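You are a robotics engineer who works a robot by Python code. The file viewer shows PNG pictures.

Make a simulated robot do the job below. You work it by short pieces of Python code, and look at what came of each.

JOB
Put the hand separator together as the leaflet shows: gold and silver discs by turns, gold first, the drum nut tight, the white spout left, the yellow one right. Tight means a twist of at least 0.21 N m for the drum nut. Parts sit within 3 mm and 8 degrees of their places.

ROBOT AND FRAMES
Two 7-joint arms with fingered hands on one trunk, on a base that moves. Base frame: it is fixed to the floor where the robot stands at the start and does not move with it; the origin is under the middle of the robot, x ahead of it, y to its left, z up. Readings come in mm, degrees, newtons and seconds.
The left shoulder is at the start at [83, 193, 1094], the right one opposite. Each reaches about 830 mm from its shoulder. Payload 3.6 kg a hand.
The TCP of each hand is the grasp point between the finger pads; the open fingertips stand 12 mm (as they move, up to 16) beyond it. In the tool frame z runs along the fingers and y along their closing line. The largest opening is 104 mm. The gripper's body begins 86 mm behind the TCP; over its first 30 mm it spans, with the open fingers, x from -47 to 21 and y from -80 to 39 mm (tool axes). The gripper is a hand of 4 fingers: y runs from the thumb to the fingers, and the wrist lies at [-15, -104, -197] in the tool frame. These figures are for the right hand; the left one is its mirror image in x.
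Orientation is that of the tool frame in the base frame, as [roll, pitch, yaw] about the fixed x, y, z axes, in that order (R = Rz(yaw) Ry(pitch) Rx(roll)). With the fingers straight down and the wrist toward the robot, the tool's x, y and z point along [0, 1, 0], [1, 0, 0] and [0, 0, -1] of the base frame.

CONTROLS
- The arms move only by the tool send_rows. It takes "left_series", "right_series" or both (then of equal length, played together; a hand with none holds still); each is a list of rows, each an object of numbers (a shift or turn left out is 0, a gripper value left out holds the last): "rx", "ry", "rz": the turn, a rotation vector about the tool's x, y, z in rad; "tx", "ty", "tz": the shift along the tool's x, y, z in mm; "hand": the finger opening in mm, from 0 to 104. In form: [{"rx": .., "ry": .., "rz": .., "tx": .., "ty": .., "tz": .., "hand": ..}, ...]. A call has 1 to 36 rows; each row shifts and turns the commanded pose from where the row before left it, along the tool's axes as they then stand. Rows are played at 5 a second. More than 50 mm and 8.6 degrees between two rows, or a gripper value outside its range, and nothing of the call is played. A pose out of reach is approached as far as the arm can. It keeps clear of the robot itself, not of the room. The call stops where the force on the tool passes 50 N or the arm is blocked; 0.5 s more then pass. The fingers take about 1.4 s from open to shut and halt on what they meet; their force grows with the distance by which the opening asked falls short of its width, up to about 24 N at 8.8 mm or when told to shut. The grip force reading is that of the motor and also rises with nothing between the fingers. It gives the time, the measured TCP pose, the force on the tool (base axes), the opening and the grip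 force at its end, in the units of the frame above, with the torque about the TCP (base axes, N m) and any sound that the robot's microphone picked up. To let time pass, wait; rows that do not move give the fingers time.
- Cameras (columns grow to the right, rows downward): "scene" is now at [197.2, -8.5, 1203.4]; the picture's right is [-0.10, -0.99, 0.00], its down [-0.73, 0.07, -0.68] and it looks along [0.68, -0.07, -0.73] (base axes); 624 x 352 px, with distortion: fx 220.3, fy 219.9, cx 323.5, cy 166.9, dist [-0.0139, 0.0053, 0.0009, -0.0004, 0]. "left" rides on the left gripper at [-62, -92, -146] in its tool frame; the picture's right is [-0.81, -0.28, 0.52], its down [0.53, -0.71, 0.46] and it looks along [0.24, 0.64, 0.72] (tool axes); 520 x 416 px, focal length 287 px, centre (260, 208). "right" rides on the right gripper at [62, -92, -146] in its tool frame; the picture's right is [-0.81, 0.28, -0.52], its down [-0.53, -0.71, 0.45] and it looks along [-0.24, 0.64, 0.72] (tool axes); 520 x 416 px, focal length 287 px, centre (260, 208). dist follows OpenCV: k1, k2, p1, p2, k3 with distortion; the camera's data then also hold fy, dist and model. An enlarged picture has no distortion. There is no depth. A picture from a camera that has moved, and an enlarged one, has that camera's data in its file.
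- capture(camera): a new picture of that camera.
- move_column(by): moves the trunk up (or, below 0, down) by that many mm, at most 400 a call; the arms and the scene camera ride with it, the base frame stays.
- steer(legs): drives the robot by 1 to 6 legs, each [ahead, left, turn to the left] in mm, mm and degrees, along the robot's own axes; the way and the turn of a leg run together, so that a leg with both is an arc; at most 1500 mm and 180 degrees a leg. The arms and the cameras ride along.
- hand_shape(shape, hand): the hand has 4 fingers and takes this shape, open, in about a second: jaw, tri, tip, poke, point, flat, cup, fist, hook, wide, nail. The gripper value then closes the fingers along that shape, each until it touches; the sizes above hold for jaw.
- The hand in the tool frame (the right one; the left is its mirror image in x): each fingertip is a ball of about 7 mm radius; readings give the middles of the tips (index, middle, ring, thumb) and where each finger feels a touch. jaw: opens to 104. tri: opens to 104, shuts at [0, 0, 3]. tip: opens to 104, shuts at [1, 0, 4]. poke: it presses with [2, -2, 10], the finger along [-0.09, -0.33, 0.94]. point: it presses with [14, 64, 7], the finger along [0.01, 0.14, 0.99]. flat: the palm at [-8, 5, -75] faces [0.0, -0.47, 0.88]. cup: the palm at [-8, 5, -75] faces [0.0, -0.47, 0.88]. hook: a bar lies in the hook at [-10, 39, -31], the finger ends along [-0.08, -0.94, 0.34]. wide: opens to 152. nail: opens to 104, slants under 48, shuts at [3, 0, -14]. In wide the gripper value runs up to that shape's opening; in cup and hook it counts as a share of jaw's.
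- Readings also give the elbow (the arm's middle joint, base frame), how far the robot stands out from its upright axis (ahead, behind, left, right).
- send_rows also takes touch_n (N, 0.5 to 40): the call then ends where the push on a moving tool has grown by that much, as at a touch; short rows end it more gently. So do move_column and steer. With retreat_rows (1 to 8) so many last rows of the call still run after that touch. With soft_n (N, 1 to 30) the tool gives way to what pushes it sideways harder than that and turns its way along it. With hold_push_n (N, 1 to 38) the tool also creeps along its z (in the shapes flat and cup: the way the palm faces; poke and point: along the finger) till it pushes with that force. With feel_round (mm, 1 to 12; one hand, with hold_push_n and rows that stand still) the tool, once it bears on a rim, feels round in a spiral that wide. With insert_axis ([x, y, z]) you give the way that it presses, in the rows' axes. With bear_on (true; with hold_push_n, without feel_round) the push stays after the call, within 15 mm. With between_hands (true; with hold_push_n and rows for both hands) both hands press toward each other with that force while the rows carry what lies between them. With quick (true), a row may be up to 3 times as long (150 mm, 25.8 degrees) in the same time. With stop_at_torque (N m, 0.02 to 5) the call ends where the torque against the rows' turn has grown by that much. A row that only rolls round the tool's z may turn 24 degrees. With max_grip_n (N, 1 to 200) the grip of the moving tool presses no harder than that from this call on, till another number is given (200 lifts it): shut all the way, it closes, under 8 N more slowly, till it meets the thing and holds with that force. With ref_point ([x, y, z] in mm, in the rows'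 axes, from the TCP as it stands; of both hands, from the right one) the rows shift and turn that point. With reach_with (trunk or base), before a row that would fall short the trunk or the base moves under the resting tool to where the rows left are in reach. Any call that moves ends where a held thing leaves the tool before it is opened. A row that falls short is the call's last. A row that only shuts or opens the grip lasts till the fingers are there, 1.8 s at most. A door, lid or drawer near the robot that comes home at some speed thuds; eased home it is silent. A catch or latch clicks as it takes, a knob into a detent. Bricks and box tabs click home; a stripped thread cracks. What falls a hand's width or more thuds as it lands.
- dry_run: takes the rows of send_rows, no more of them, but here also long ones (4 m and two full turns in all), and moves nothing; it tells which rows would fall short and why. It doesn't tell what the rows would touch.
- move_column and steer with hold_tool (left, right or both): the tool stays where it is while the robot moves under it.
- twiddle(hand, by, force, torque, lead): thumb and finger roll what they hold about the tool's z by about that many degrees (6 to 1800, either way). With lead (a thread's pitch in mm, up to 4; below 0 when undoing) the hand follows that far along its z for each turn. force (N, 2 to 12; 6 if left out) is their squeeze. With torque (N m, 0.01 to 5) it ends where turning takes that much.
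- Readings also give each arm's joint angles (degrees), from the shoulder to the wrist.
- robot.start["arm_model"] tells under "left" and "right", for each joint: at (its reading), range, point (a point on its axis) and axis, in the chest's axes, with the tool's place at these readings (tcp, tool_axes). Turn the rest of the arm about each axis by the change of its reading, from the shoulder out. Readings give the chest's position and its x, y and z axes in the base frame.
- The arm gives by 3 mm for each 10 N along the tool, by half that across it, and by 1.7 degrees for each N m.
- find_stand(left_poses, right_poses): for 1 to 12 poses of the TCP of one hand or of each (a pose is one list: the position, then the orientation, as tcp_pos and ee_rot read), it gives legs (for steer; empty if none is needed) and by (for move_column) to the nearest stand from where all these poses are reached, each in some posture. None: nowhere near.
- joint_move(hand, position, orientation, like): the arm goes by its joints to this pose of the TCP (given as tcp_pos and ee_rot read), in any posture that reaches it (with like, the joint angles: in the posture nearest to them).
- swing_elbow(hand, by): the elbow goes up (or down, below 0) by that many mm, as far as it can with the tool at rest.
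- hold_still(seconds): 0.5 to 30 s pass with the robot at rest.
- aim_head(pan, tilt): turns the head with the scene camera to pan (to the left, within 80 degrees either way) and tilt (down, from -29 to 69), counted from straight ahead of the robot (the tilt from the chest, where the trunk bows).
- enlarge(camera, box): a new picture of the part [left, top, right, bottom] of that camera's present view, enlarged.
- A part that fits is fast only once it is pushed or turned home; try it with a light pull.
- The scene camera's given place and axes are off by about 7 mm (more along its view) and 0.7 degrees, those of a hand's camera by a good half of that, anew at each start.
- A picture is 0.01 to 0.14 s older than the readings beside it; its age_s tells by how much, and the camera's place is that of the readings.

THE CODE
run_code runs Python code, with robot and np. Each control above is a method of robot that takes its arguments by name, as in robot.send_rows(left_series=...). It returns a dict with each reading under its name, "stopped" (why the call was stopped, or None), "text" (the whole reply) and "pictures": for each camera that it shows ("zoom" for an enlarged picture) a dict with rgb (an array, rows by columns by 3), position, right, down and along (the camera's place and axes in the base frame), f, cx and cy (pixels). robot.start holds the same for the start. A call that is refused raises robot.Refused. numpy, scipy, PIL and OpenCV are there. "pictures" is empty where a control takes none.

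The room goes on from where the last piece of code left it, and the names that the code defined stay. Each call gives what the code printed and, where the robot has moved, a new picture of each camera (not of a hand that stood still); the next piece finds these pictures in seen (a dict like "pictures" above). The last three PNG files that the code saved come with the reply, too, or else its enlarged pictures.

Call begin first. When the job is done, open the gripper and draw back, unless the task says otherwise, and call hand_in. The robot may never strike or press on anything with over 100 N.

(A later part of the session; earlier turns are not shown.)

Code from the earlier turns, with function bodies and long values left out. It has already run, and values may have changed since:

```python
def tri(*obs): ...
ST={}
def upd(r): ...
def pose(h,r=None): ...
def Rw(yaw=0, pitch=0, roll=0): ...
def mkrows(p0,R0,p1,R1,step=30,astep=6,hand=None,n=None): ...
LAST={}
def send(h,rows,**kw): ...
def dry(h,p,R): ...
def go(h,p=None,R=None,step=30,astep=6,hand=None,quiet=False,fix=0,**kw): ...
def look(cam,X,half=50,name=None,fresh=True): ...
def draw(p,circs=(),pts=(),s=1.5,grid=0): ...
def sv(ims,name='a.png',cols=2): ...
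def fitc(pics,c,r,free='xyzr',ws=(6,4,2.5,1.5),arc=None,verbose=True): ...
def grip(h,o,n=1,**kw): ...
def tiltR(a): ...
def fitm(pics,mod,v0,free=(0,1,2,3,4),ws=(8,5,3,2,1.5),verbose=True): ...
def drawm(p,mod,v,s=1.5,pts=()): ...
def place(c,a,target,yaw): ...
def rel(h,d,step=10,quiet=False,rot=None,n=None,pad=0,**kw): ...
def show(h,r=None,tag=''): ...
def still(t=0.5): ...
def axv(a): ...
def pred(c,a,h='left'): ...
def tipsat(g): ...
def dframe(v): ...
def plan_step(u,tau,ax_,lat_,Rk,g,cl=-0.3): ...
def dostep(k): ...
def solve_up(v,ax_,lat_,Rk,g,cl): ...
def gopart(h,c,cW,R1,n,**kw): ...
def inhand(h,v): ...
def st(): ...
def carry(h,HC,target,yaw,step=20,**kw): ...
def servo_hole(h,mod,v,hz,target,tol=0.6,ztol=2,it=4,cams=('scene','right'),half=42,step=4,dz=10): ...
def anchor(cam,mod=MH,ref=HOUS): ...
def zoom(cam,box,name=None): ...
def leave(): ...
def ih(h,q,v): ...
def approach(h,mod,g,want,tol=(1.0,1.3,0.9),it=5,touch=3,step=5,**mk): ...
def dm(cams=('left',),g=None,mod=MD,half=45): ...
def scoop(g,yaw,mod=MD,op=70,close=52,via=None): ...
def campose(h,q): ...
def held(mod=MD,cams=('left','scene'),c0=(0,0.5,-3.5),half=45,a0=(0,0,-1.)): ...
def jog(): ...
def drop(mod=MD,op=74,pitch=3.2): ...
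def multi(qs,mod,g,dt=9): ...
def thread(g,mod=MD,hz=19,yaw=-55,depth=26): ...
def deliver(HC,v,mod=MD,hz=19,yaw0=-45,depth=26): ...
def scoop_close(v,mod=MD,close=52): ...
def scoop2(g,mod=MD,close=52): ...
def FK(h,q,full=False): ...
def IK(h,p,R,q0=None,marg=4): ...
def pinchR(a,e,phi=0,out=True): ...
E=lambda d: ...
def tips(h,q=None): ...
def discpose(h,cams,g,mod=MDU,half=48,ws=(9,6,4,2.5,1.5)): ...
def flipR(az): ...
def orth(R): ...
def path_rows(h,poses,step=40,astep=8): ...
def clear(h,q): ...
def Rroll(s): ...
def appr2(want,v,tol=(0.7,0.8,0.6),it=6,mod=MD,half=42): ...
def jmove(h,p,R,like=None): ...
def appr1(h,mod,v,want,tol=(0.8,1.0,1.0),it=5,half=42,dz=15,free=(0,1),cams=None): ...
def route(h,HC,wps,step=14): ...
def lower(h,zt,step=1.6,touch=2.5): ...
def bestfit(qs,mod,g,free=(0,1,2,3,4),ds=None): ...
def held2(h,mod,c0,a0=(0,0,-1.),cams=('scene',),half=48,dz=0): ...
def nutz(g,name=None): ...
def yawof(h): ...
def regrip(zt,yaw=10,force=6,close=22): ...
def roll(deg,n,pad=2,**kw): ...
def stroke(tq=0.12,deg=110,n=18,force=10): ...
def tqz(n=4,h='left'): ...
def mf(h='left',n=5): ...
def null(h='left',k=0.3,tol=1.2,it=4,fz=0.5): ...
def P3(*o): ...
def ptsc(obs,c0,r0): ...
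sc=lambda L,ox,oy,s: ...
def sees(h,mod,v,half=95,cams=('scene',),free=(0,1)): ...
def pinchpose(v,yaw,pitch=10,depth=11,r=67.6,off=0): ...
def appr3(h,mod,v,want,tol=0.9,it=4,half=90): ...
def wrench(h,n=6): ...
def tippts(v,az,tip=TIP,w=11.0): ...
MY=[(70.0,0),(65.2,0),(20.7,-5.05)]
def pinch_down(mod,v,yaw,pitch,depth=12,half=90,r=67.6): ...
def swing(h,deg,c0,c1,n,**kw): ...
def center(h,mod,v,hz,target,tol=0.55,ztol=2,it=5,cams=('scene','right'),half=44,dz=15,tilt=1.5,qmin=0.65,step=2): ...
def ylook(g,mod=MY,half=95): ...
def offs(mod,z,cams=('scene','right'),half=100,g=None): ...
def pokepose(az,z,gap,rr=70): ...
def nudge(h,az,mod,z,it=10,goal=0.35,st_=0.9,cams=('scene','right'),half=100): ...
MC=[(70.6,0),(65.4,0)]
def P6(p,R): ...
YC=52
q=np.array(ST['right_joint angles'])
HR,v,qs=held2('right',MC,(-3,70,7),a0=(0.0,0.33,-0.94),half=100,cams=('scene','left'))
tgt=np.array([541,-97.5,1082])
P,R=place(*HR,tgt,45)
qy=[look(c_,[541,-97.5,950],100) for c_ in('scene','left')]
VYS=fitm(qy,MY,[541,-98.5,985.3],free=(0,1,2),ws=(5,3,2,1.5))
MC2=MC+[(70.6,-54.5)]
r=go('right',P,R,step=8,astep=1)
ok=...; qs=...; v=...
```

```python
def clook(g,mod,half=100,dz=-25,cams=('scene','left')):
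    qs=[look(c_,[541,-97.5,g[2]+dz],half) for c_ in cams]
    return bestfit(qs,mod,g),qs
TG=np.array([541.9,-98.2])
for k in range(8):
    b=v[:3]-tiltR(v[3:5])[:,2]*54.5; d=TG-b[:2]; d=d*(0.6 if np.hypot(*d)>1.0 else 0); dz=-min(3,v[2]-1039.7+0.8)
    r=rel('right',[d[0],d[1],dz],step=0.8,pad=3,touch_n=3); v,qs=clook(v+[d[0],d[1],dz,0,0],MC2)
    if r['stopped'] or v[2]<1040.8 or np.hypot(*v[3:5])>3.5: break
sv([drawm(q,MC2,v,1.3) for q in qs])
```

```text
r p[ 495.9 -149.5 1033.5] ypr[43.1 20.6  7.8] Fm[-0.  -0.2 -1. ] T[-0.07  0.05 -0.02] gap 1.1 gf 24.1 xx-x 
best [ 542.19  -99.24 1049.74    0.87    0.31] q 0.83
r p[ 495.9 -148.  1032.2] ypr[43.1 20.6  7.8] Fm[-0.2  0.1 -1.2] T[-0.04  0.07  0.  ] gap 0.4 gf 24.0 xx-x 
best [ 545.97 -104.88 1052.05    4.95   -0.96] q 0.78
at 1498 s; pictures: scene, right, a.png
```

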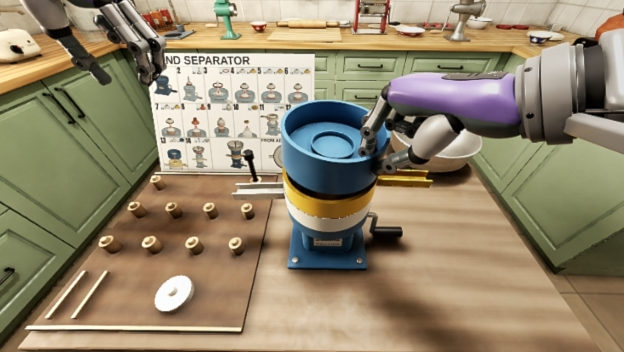

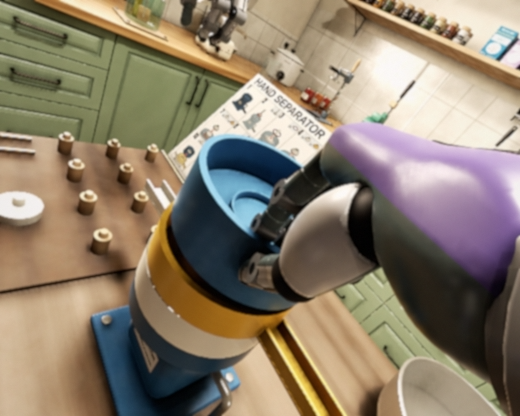

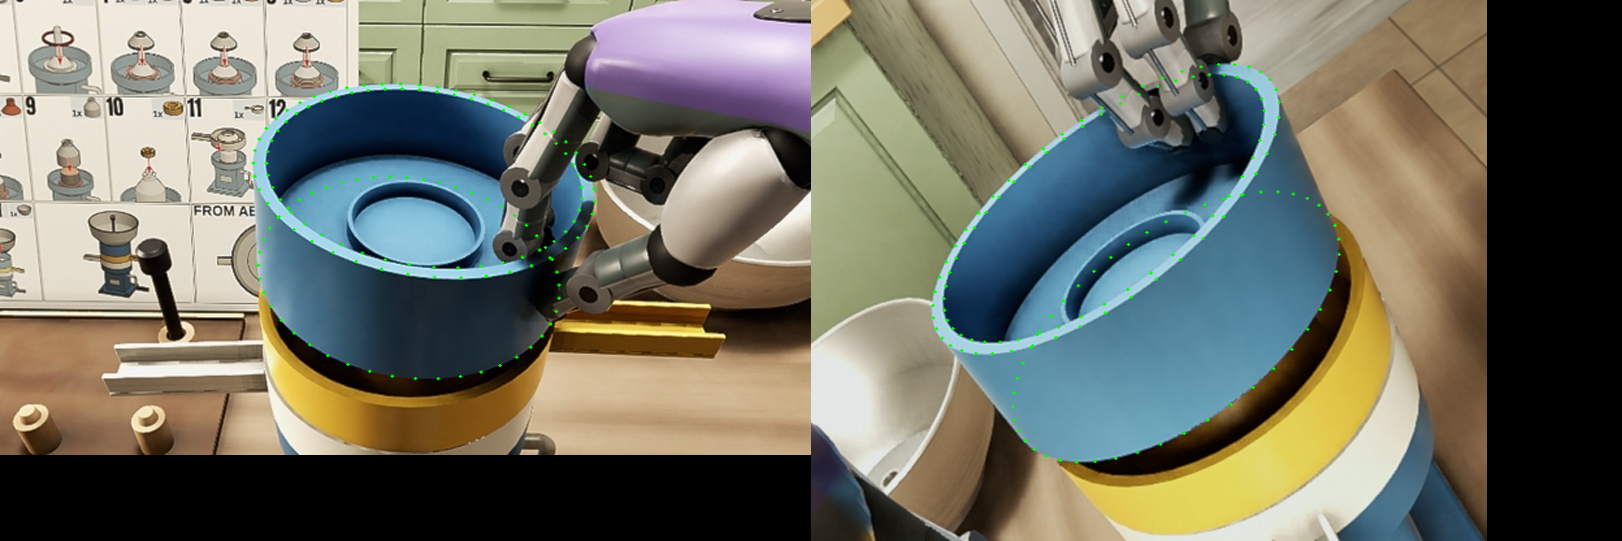

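```python
def settle(h,mod,v,hb,zseat,TG,it=12,half=100,dz=-25,cams=('scene','left'),qmin=0.6,stepz=4):
    for k in range(it):
        a=tiltR(v[3:5])[:,2]; b=v[:3]-a*hb; d=TG-b[:2]; tl=np.hypot(*v[3:5]); e=np.hypot(*d); gap=b[2]-(zseat-hb)
        print('  bottom off',(-d).round(1),'gap %.1f tilt %.1f'%(gap,tl))
        if gap<1.2 and tl<1.5: return True,v,qs_
        dzz=-min(stepz,gap+0.6) if (e<2.2 and tl<2.2) else 0
        Q=tiltR(-v[3:5]*0.9) if tl>1.0 else np.eye(3); dd=np.r_[d*(0.8 if e>0.8 else 0),dzz]
        p,R=pose(h); r=send(h,mkrows(p,R,b+dd+Q@(p-b),Q@R,1.2,0.6)+[dict(tx=0.0)]*3,touch_n=3)
        if r['stopped']: show(h,r)
        v,qs_=clook(np.r_[b+dd+Q@a*hb,axv(Q@a)],mod,half,dz,cams)
        if fitm.q<qmin or r['stopped']: return False,v,qs_
    return False,v,qs_
ok,v,qs=settle('right',MC2,v,54.5,1039.7,TG); show('right'); print(ok)
sv([drawm(q,MC2,v,1.3) for q in qs])
```

```text
bottom off [ 5. -2.] gap 12.6 tilt 5.0
best [ 538.67  -94.81 1052.51   -0.64   -2.35] q 0.87
  bottom off [-1.   2.8] gap 12.9 tilt 2.4
best [ 537.88  -94.06 1050.8    -1.83    0.07] q 0.85
  bottom off [-4.1  2.4] gap 11.1 tilt 1.8
best [ 536.77  -96.04 1053.88    1.75   -1.56] q 0.84
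  bottom off [-3.6  3.8] gap 14.2 tilt 2.3
best [ 545.61  -96.33 1055.69    0.45    1.77] q 0.57
r p[ 501.7 -153.6 1039.6] ypr[43.2 15.2  8. ] Fm[-0.1  0.1 -0.9] T[-0.04  0.04 -0.02] gap 0.6 gf 23.6 xx-x 
False
at 1507 s; pictures: scene, right, a.png
```

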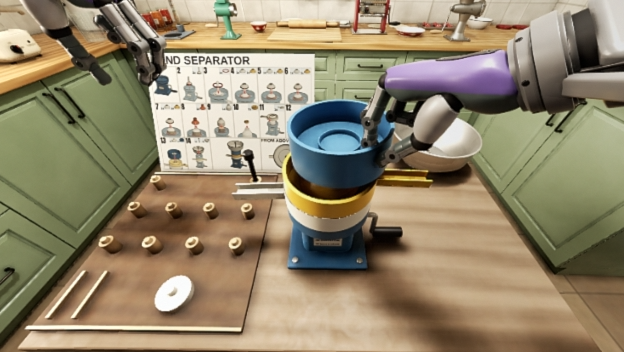

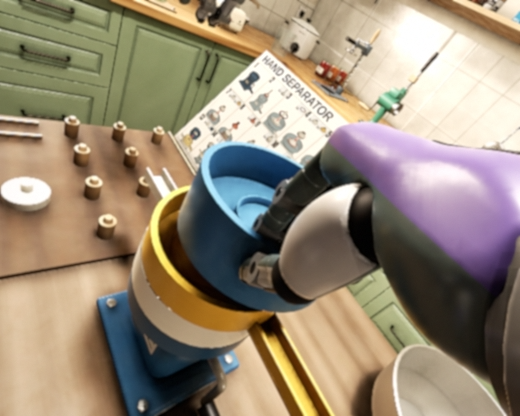

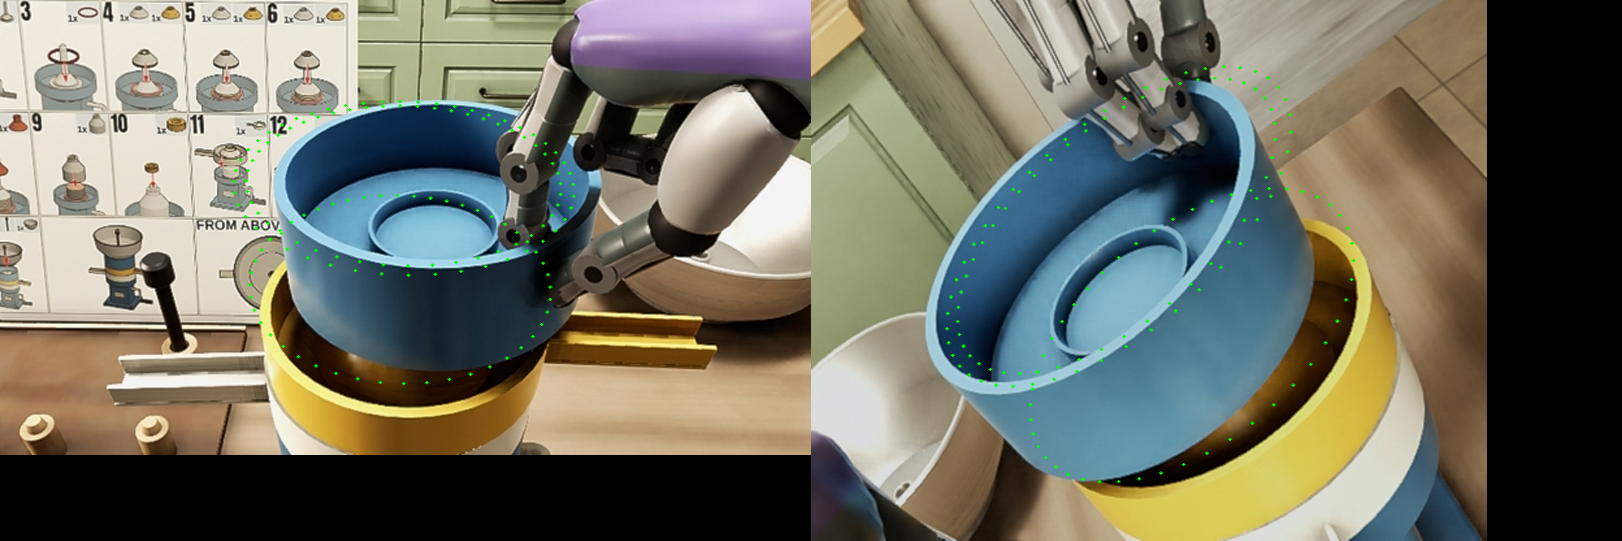

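```python
def wide_fit(g,mod,half=105,dz=-25,cams=('scene','left'),span=10):
    qs=[look(c_,[541,-97.5,g[2]+dz],half) for c_ in cams]; best=None
    ds=[(0,0)]+[(span*np.cos(a),span*np.sin(a)) for a in np.radians(np.arange(0,360,60))]+[(1.8*span*np.cos(a),1.8*span*np.sin(a)) for a in np.radians([-45,135])]
    for d in ds:
        v=fitm(qs,mod,np.array(g)+[d[0],d[1],0,0,0],free=(0,1,2),ws=(20,12),verbose=False); v=fitm(qs,mod,v,ws=(9,6,4,2.5,1.5),verbose=False)
        if best is None or fitm.q>best[0]: best=(fitm.q,v)
        if best[0]>0.76: break
    fitm.q=best[0]; print('wide',best[1],'q %.2f'%best[0]); return best[1],qs
v,qs=wide_fit(np.array([552,-108,1054,0,0.]),MC2)
send('right',[dict(hand=0.0)]+[dict(tx=0.0)]*3,max_grip_n=15); show('right')
for k in range(4):
    r=upd(robot.hold_still(seconds=1.0)); print(ST['right_finger_gap'],ST['right_gripper_force'],r.get('right_touch'),ST['right_fingertips'])
    v,qs=wide_fit(v,MC2)
sv([drawm(q,MC2,v,1.3) for q in qs])
```

```text
wide [ 556.66 -110.58 1050.79   -2.45    1.23] q 0.87
r p[ 501.8 -153.4 1040. ] ypr[43.2 15.2  8. ] Fm[-0.2  0.1 -1. ] T[-0.03  0.06 -0.03] gap 1.2 gf 15.3 xx-x 
0.8 14.8 [[9.7, 1.4, 1.5], [-9.2, 3.0, 1.7], None, [0.8, -2.4, 4.3]] [[9.1, 5.2, 3.1], [-9.5, 6.9, 3.4], [-24.7, -4.1, -65.6], [0.8, -8.5, 3.1]]
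wide [ 548.59 -101.13 1047.8    -4.04    2.81] q 0.83
0.5 15.1 [[10.2, 2.5, 2.3], [-10.1, 2.8, 2.2], None, [0.9, -2.9, 5.4]] [[7.0, 5.4, 3.8], [-9.5, 6.9, 3.4], [-24.7, -4.1, -65.6], [0.4, -8.1, 3.2]]
wide [ 549.63 -101.9  1047.78   -4.11    2.58] q 0.85
0.5 15.6 [[9.8, 2.1, 2.2], [-10.0, 2.9, 2.2], None, [0.8, -3.0, 5.0]] [[7.0, 5.4, 3.8], [-9.5, 6.9, 3.4], [-24.7, -4.1, -65.6], [0.4, -8.1, 3.2]]
wide [ 549.61 -101.9  1047.78   -4.11    2.57] q 0.86
0.5 15.2 [[10.0, 1.5, 2.0], [-10.2, 3.0, 2.6], None, [0.9, -3.8, 4.9]] [[8.5, 5.6, 4.3], [-9.0, 8.0, 3.9], [-24.7, -4.1, -65.6], [0.4, -8.1, 3.2]]
wide [ 548.52 -100.97 1047.3    -4.81    2.3 ] q 0.90
at 1512 s; pictures: scene, a.png
```

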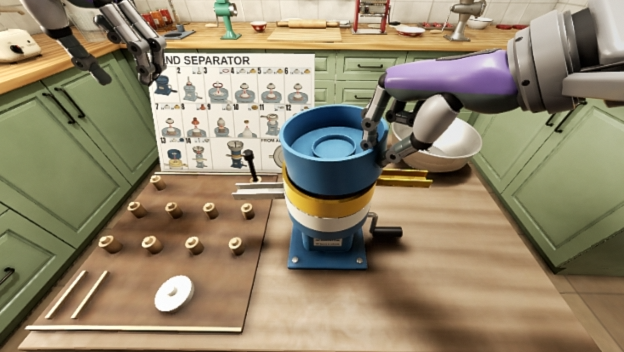

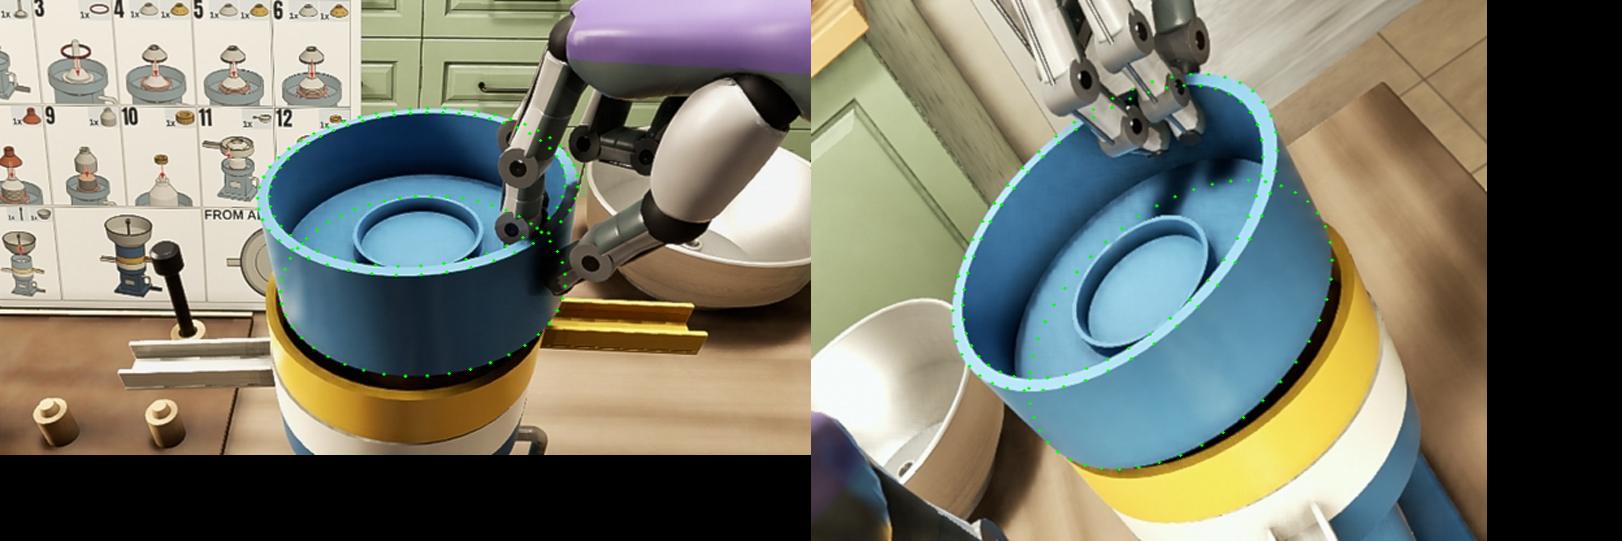

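```python
for k in range(7):
    a=tiltR(v[3:5])[:,2]; b=v[:3]-a*54.5; d=TG-b[:2]; e=np.hypot(*d); gap=b[2]-985.2; tl=np.hypot(*v[3:5])
    print('  bottom off',(-d).round(1),'gap %.1f tilt %.1f'%(gap,tl))
    if gap<1.0 and tl<1.5: break
    dd=np.r_[d*(0.7 if e>1 else 0),-(min(4,2*gap) if e<3 else 1.5)]
    r=rel('right',dd,step=1,pad=3,touch_n=3)
    v,qs=wide_fit(v+np.r_[dd,0,0],MC2,span=5)
    if r['stopped'] or fitm.q<0.6: break
sv([drawm(q,MC2,v,1.3) for q in qs])
```

```text
bottom off [ 4.4 -7.3] gap 7.8 tilt 5.3
r p[ 498.3 -147.1 1037. ] ypr[43.2 15.2  8. ] Fm[ 0.1  0.2 -0.8] T[-0.03  0.05 -0.01] gap 0.5 gf 15.5 xx-x 
wide [ 544.7   -95.24 1045.38   -4.95    2.57] q 0.82
  bottom off [ 0.4 -1.7] gap 5.9 tilt 5.6
r p[ 498.6 -147.1 1032.6] ypr[43.2 15.2  8. ] Fm[ 0.   0.4 -0.7] T[-0.05  0.05 -0.04] gap 0.1 gf 14.8 xx-x 
wide [ 543.84  -94.56 1043.32   -3.49    1.66] q 0.86
  bottom off [0.4 0.3] gap 3.7 tilt 3.9
r p[ 499.2 -146.7 1029.1] ypr[43.2 15.2  8. ] Fm[ 0.   0.  -0.4] T[-0.02 -0.02  0.03] gap 0.0 gf 14.4 xx-x 
wide [ 543.81  -95.39 1041.4    -2.08    0.73] q 0.85
  bottom off [1.2 0.8] gap 1.7 tilt 2.2
r p[ 497.7 -148.  1025.8] ypr[43.2 15.2  8. ] Fm[-0.2 -0.3 -0.7] T[0.   0.04 0.01] gap 0.0 gf 15.2 xx-x 
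wide [ 543.01  -96.1  1039.42   -0.67   -0.06] q 0.79
  bottom off [1.2 1.5] gap -0.3 tilt 0.7
at 1519 s; pictures: scene, right, a.png
```

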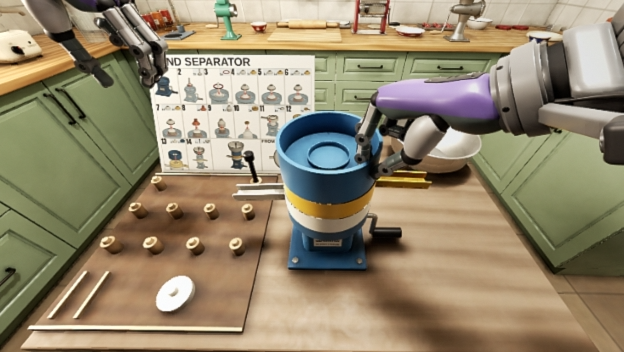

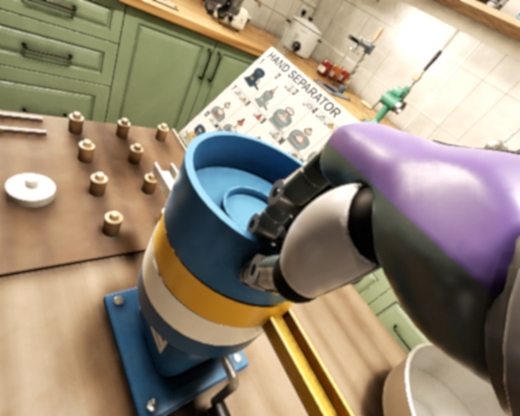

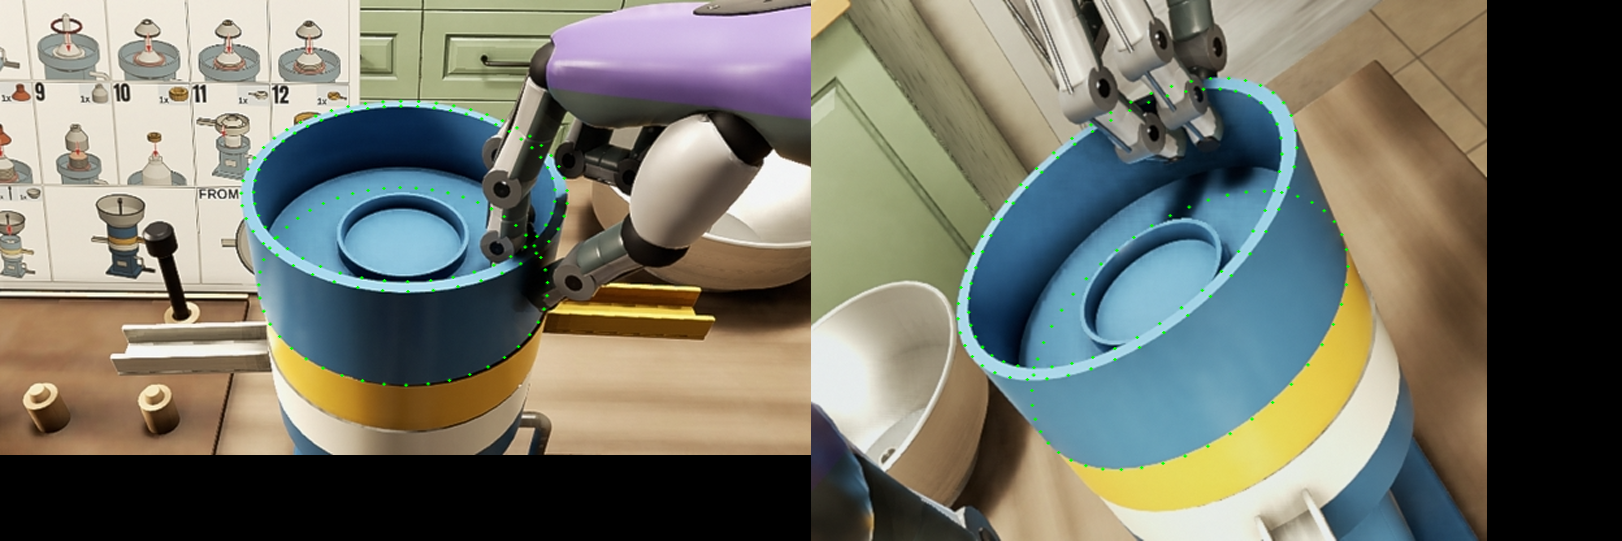

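```python
t=pose('right')[1].T@np.array([-1.0,-1.2,-0.8]); send('right',[dict(tx=float(t[0]/2),ty=float(t[1]/2),tz=float(t[2]/2))]*2+[dict(tx=0.0)]*3,touch_n=3)
grip('right',8,3); grip('right',16,3); show('right')
rel('right',[0,0,36],step=3,touch_n=2,quiet=True); rel('right',[-15,-30,30],step=10,quiet=True)
go('right',[480,-340,1130],Rw(40),step=20,hand=90); still()
def stack(cams=('scene','left','right'),zc=965,half=125,items=None):
    qs=[look(c_,[541.5,-97.8,zc],half) for c_ in cams]
    ref=fitm(qs,[(70.6,0)],[541.5,-97.6,896.35],free=(0,1),ws=(4,3,2,1.5),verbose=False); print('ref',ref[:2],'%.2f'%fitm.q)
    for nm,mod,z in items or(('white foot',[(70.2,0)],920.6),('yellow foot',[(70.2,0)],952.9),('chamber foot',[(70.6,0)],985.2),('chamber rim',MC,1039.5)):
        v=fitm(qs,mod,[ref[0],ref[1],z],free=(0,1,2),ws=(6,4,3,2,1.5),verbose=False); q=fitm.q
        vs=[fitm([q_],mod,[ref[0],ref[1],v[2]],free=(0,1),ws=(6,4,3,2,1.5),verbose=False)[:2]-fitm([q_],[(70.6,0)],ref,free=(0,1),ws=(4,3,2,1.5),verbose=False)[:2] for q_ in qs]
        print(nm,(v[:2]-ref[:2]).round(1),'z %.1f q %.2f'%(v[2],q),np.round(vs,1).tolist())
    return ref,qs
ref,qs=stack()
sv([drawm(q,[(70.6,1039.5),(65.4,1039.5),(70.6,985.2),(70.2,952.9),(70.2,920.6),(70.6,896.35)],[ref[0],ref[1],0],1.3,tippts(np.array([ref[0],ref[1],985.3,0,0]),-91)+tippts(np.array([ref[0],ref[1],953.3,0,0]),89)) for q in qs])
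```

```text
r p[ 497.1 -149.7 1024.8] ypr[43.2 15.3  8. ] Fm[ 0.  -0.1  0.1] T[-0.02  0.01 -0.02] gap 13.9 gf 0.0  
r p[ 479.3 -338.5 1128.8] ypr[40.2 -0.3  0.1] F[-0.1  0.  -0.3] T[0.01 0.01 0.  ] gap 89.7 gf 0.0  
ref [541.84 -97.82] 0.78
white foot [-1.   0.8] z 921.0 q 0.71 [[-1.2, 0.5], [-0.4, 1.2], [-1.1, -0.3]]
yellow foot [-0.4  0.5] z 952.8 q 0.71 [[-1.1, 0.2], [-0.4, 0.7], [0.3, -1.0]]
chamber foot [-0.6  0.9] z 986.2 q 0.75 [[-1.1, -0.1], [-0.2, 1.1], [-0.5, -0.5]]
chamber rim [-0.8  0.6] z 1039.4 q 0.71 [[-1.2, -0.1], [-0.2, 1.0], [-0.7, -0.8]]
at 1530 s; pictures: scene, right, a.png
```

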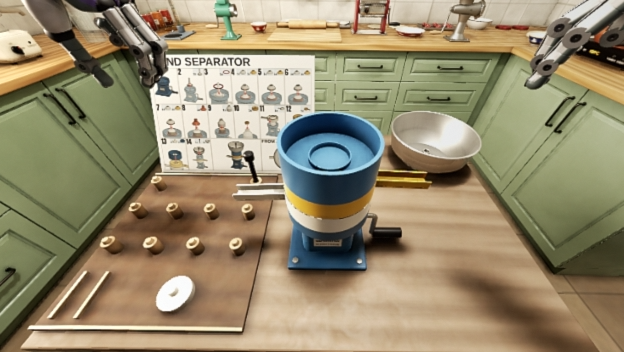

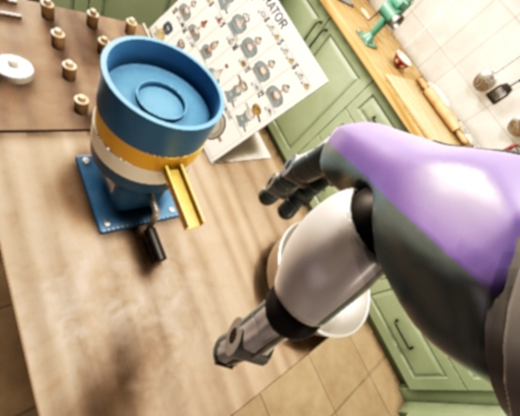

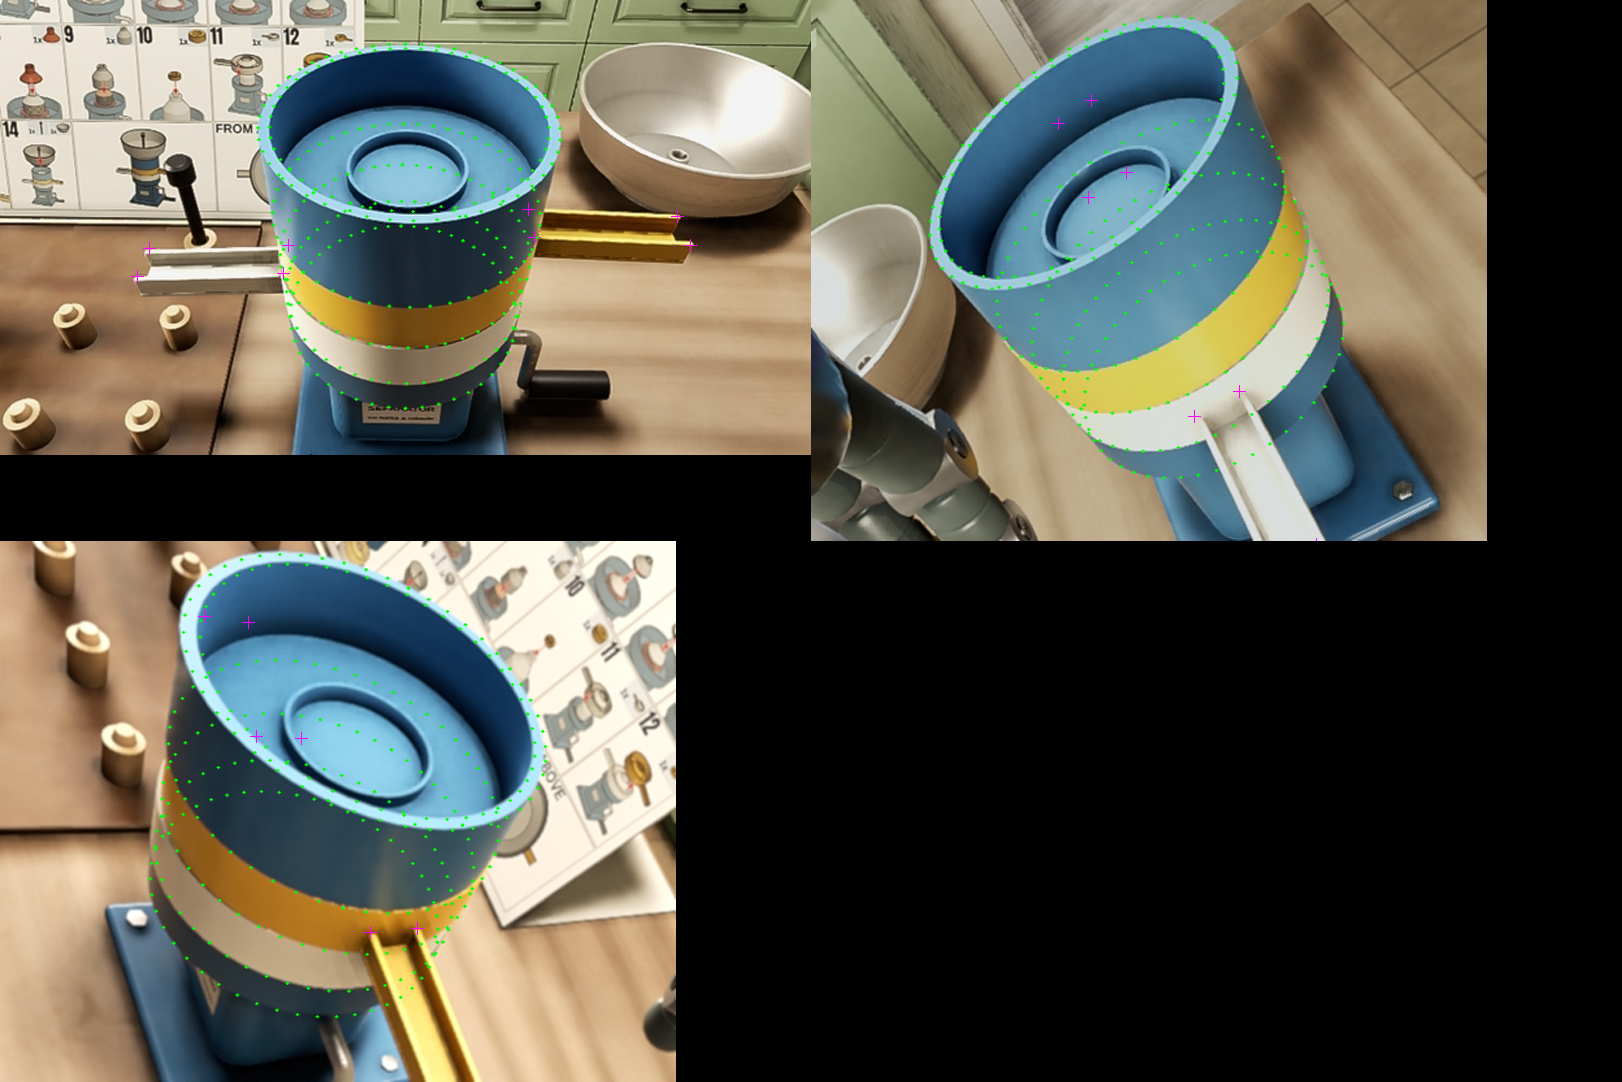

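```python
qr=[look(c_,[541.2,-97.2,1008],48) for c_ in('scene','left','right')]
rg=fitc(qr,[541.2,-97.2,1009],31.5,free='xyz',ws=(6,4,2.5,1.5)); 
for r0 in(29,32): fitc(qr,rg[0],r0,free='r',ws=(3,2,1.5))
print(dry('left',[430,157,880],Rw(-55)))
go('left',[470,170,1000],Rw(-60),step=25,quiet=True); go('left',[430,157,875],Rw(-55),step=20,hand=76); still()
qf=[look(c_,[429,156,803],42) for c_ in('left','scene')]
sv([draw(q,(),(),1.4) for q in qf]+[drawm(q,[(31.5,0),(29.3,0)],rg[0],1.4) for q in qr[:2][::-1]]); print(ST['left_joint angles'])
```

```text
c [ 540.94  -97.05 1008.41] r 31.50 med 0.76 151
c [ 540.94  -97.05 1008.41] r 29.07 med 0.47 182
c [ 540.94  -97.05 1008.41] r 31.45 med 0.67 153
every row is in reach
left fingertips at the last pose, as now bent (base frame): [[555.0, 25.0, 876.0], [565.0, 39.0, 877.0], [549.0, 72.0, 935.0], [517.0, 65.0, 877.0]]
l p[433.7 157.2 877.5] ypr[-55.   -0.2   0. ] F[-0.3 -0.3  0.6] T[ 0.02  0.02 -0.01] gap 73.5 gf 0.1  
[131.3, 100.1, -102.6, 141.4, 95.9, -52.7, -16.9]
at 1534 s; pictures: scene, left, a.png
```

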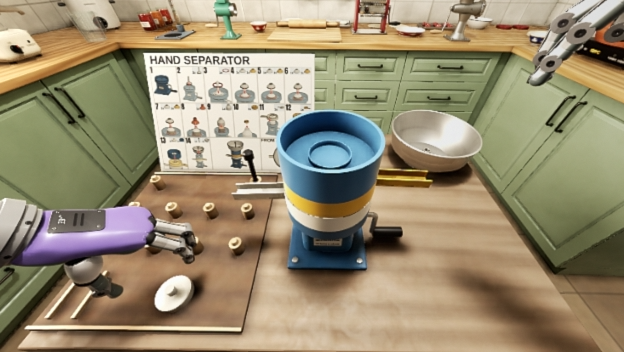

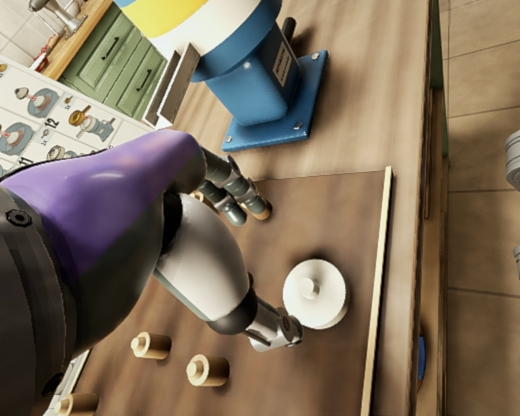

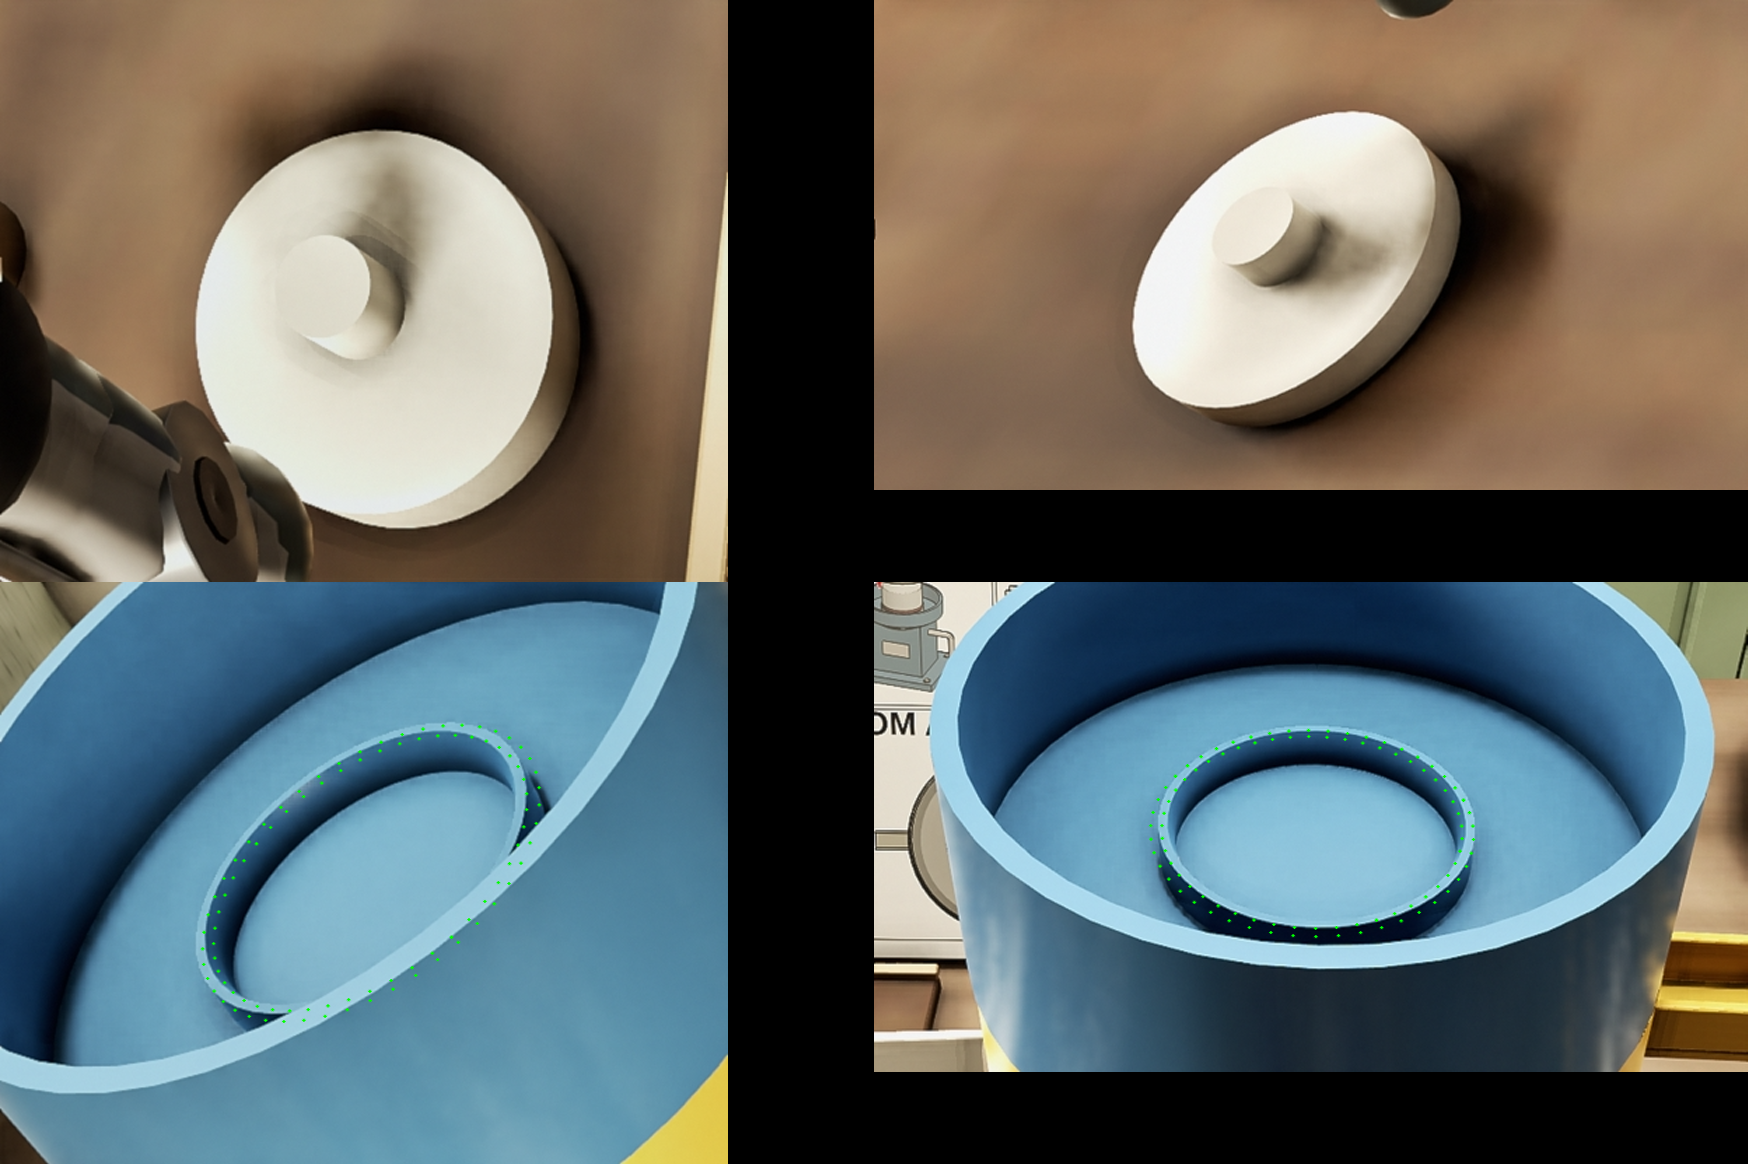

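```python
for z0 in(1009.5,1010.5):
    vr=fitm(qr,[(30.7,0),(28.8,0)],[541.2,-97.2,z0],free=(0,1,2),ws=(3,2,1.5))
for r0 in(28.7,30.8): fitc(qr,vr[:3],r0,free='r',ws=(2,1.5))
Xs,er=tri((qf[0],322/1.4,286/1.4),(qf[1],(1253-874)/1.4,226/1.4)); print(Xs,er)
stem=fitc(qf,Xs,6.5,ws=(4,2.5,1.5))
body=fitc(qf,Xs-[0,0,13],27,ws=(10,6,4,2.5,1.5))
bot=fitc(qf,np.r_[body[0][:2],789],body[1],free='z',ws=(5,3,2))
MF=[(body[1],0),(stem[1],stem[0][2]-body[0][2])]
sv([drawm(q,MF+[(body[1],788.3-body[0][2])],body[0],1.4) for q in qf]+[drawm(q,[(30.7,0),(28.8,0)],vr,1.4) for q in qr[:2][::-1]])
```

```text
fit [ 541.63  -97.96 1009.74    0.      0.  ] inl 0.56 394
fit [ 541.34  -97.1  1010.3     0.      0.  ] inl 0.44 401
c [ 541.34  -97.1  1010.3 ] r 28.82 med 0.61 189
c [ 541.34  -97.1  1010.3 ] r 31.00 med 0.68 203
[427.63 159.07 819.25] [0.24 0.24]
c [427.72 159.06 819.63] r 6.93 med 0.17 112
c [427.76 159.06 804.84] r 26.90 med 0.26 143
c [427.76 159.06 791.89] r 26.90 med 0.38 85
at 1534 s; pictures: a.png
```

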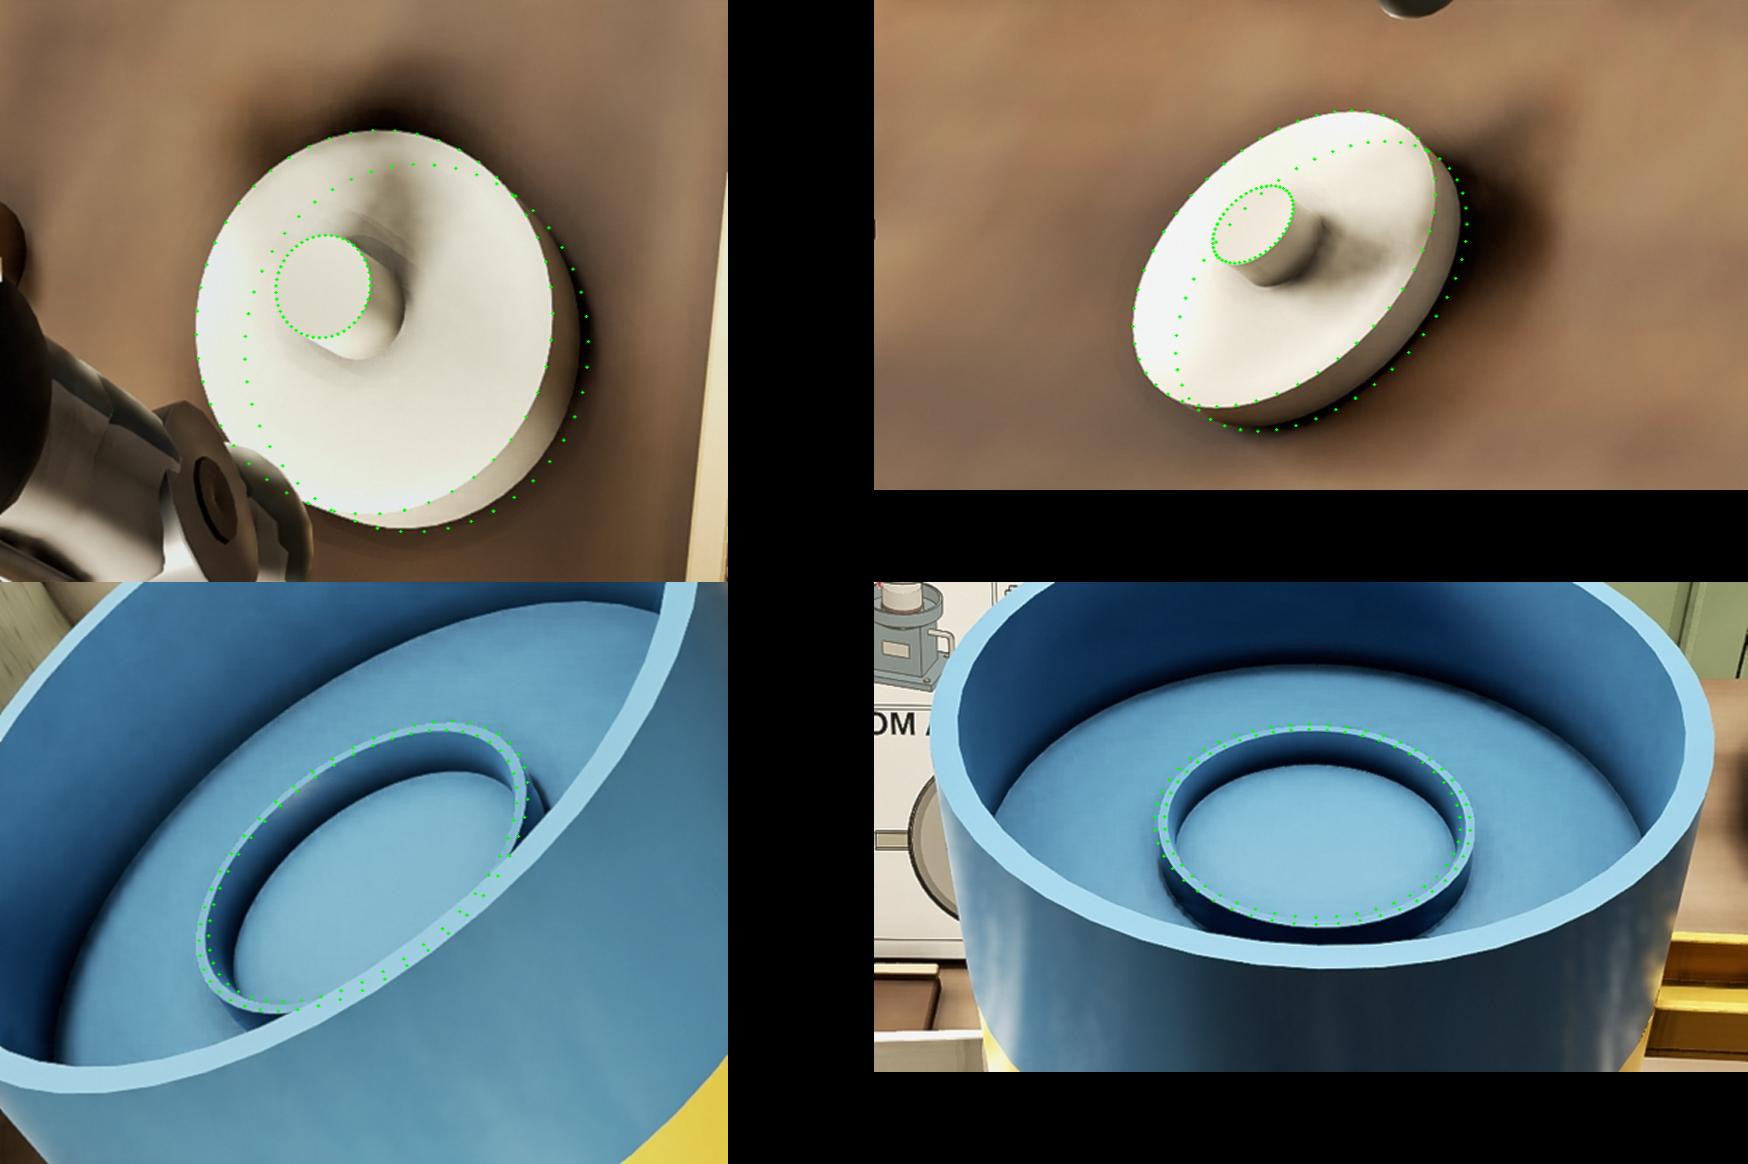

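```python
MF=[(26.9,0),(6.93,14.8)]
v=np.array([427.76,159.06,804.84,0,0])
grip('left',68,2)
v,qs=appr1('left',MF,v,[0,0.5,20],tol=(1.5,1.5,3),dz=5,half=42)
v,qs=appr1('left',MF,v,[0,0.5,-1.2],dz=5,half=42,tol=(0.9,1.1,0.9))
if fitm.q>0.6:
    grip('left',57,2,max_grip_n=3); grip('left',46,5); show('left'); print(LAST['r'].get('left_touch'))
    rel('left',[0,0,12],step=2,pad=3); print(LAST['r'].get('left_touch'))
    HC,v,qs=held2('left',MF,(0,0.3,-1.2),half=42)
sv([drawm(q,MF,v,1.4) for q in qs])
```

```text
fit [427.95 159.23 804.84   0.     0.  ] inl 0.93 120
  in hand [-2.64 -5.63 73.  ]
fit [426.91 159.88 804.84   0.     0.  ] inl 1.00 106
  in hand [ 0.78 -0.55 18.37]
fit [426.91 159.91 804.84   0.     0.  ] inl 0.98 109
  in hand [ 0.8  -0.58 18.37]
fit [425.89 159.6  804.84   0.     0.  ] inl 0.96 119
  in hand [-0.86  0.25 -2.05]
l p[425.9 161.  804.6] ypr[-55.   -0.2   0. ] Fm[ 0.  -0.   0.4] T[-0.01 -0.01  0.01] gap 49.0 gf 3.5 xx-x 
[[-6.9, 27.0, 4.3], [7.0, 25.9, 4.4], None, [0.6, -25.9, 3.2]]
l p[427.  162.8 816. ] ypr[-55.   -0.1  -0. ] Fm[-0.2 -0.1  0.1] T[ 0.04 -0.01  0.  ] gap 49.0 gf 2.7 xx-x 
[[-6.1, 25.8, 3.4], [6.6, 26.2, 4.1], None, [-1.5, -25.9, 2.7]]
best [427.75 161.53 815.28   0.1   -0.84] q 0.74
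   held [0.59 0.4  0.76] [-0.01 -0.01 -1.  ]
at 1544 s; pictures: scene, left, a.png
```

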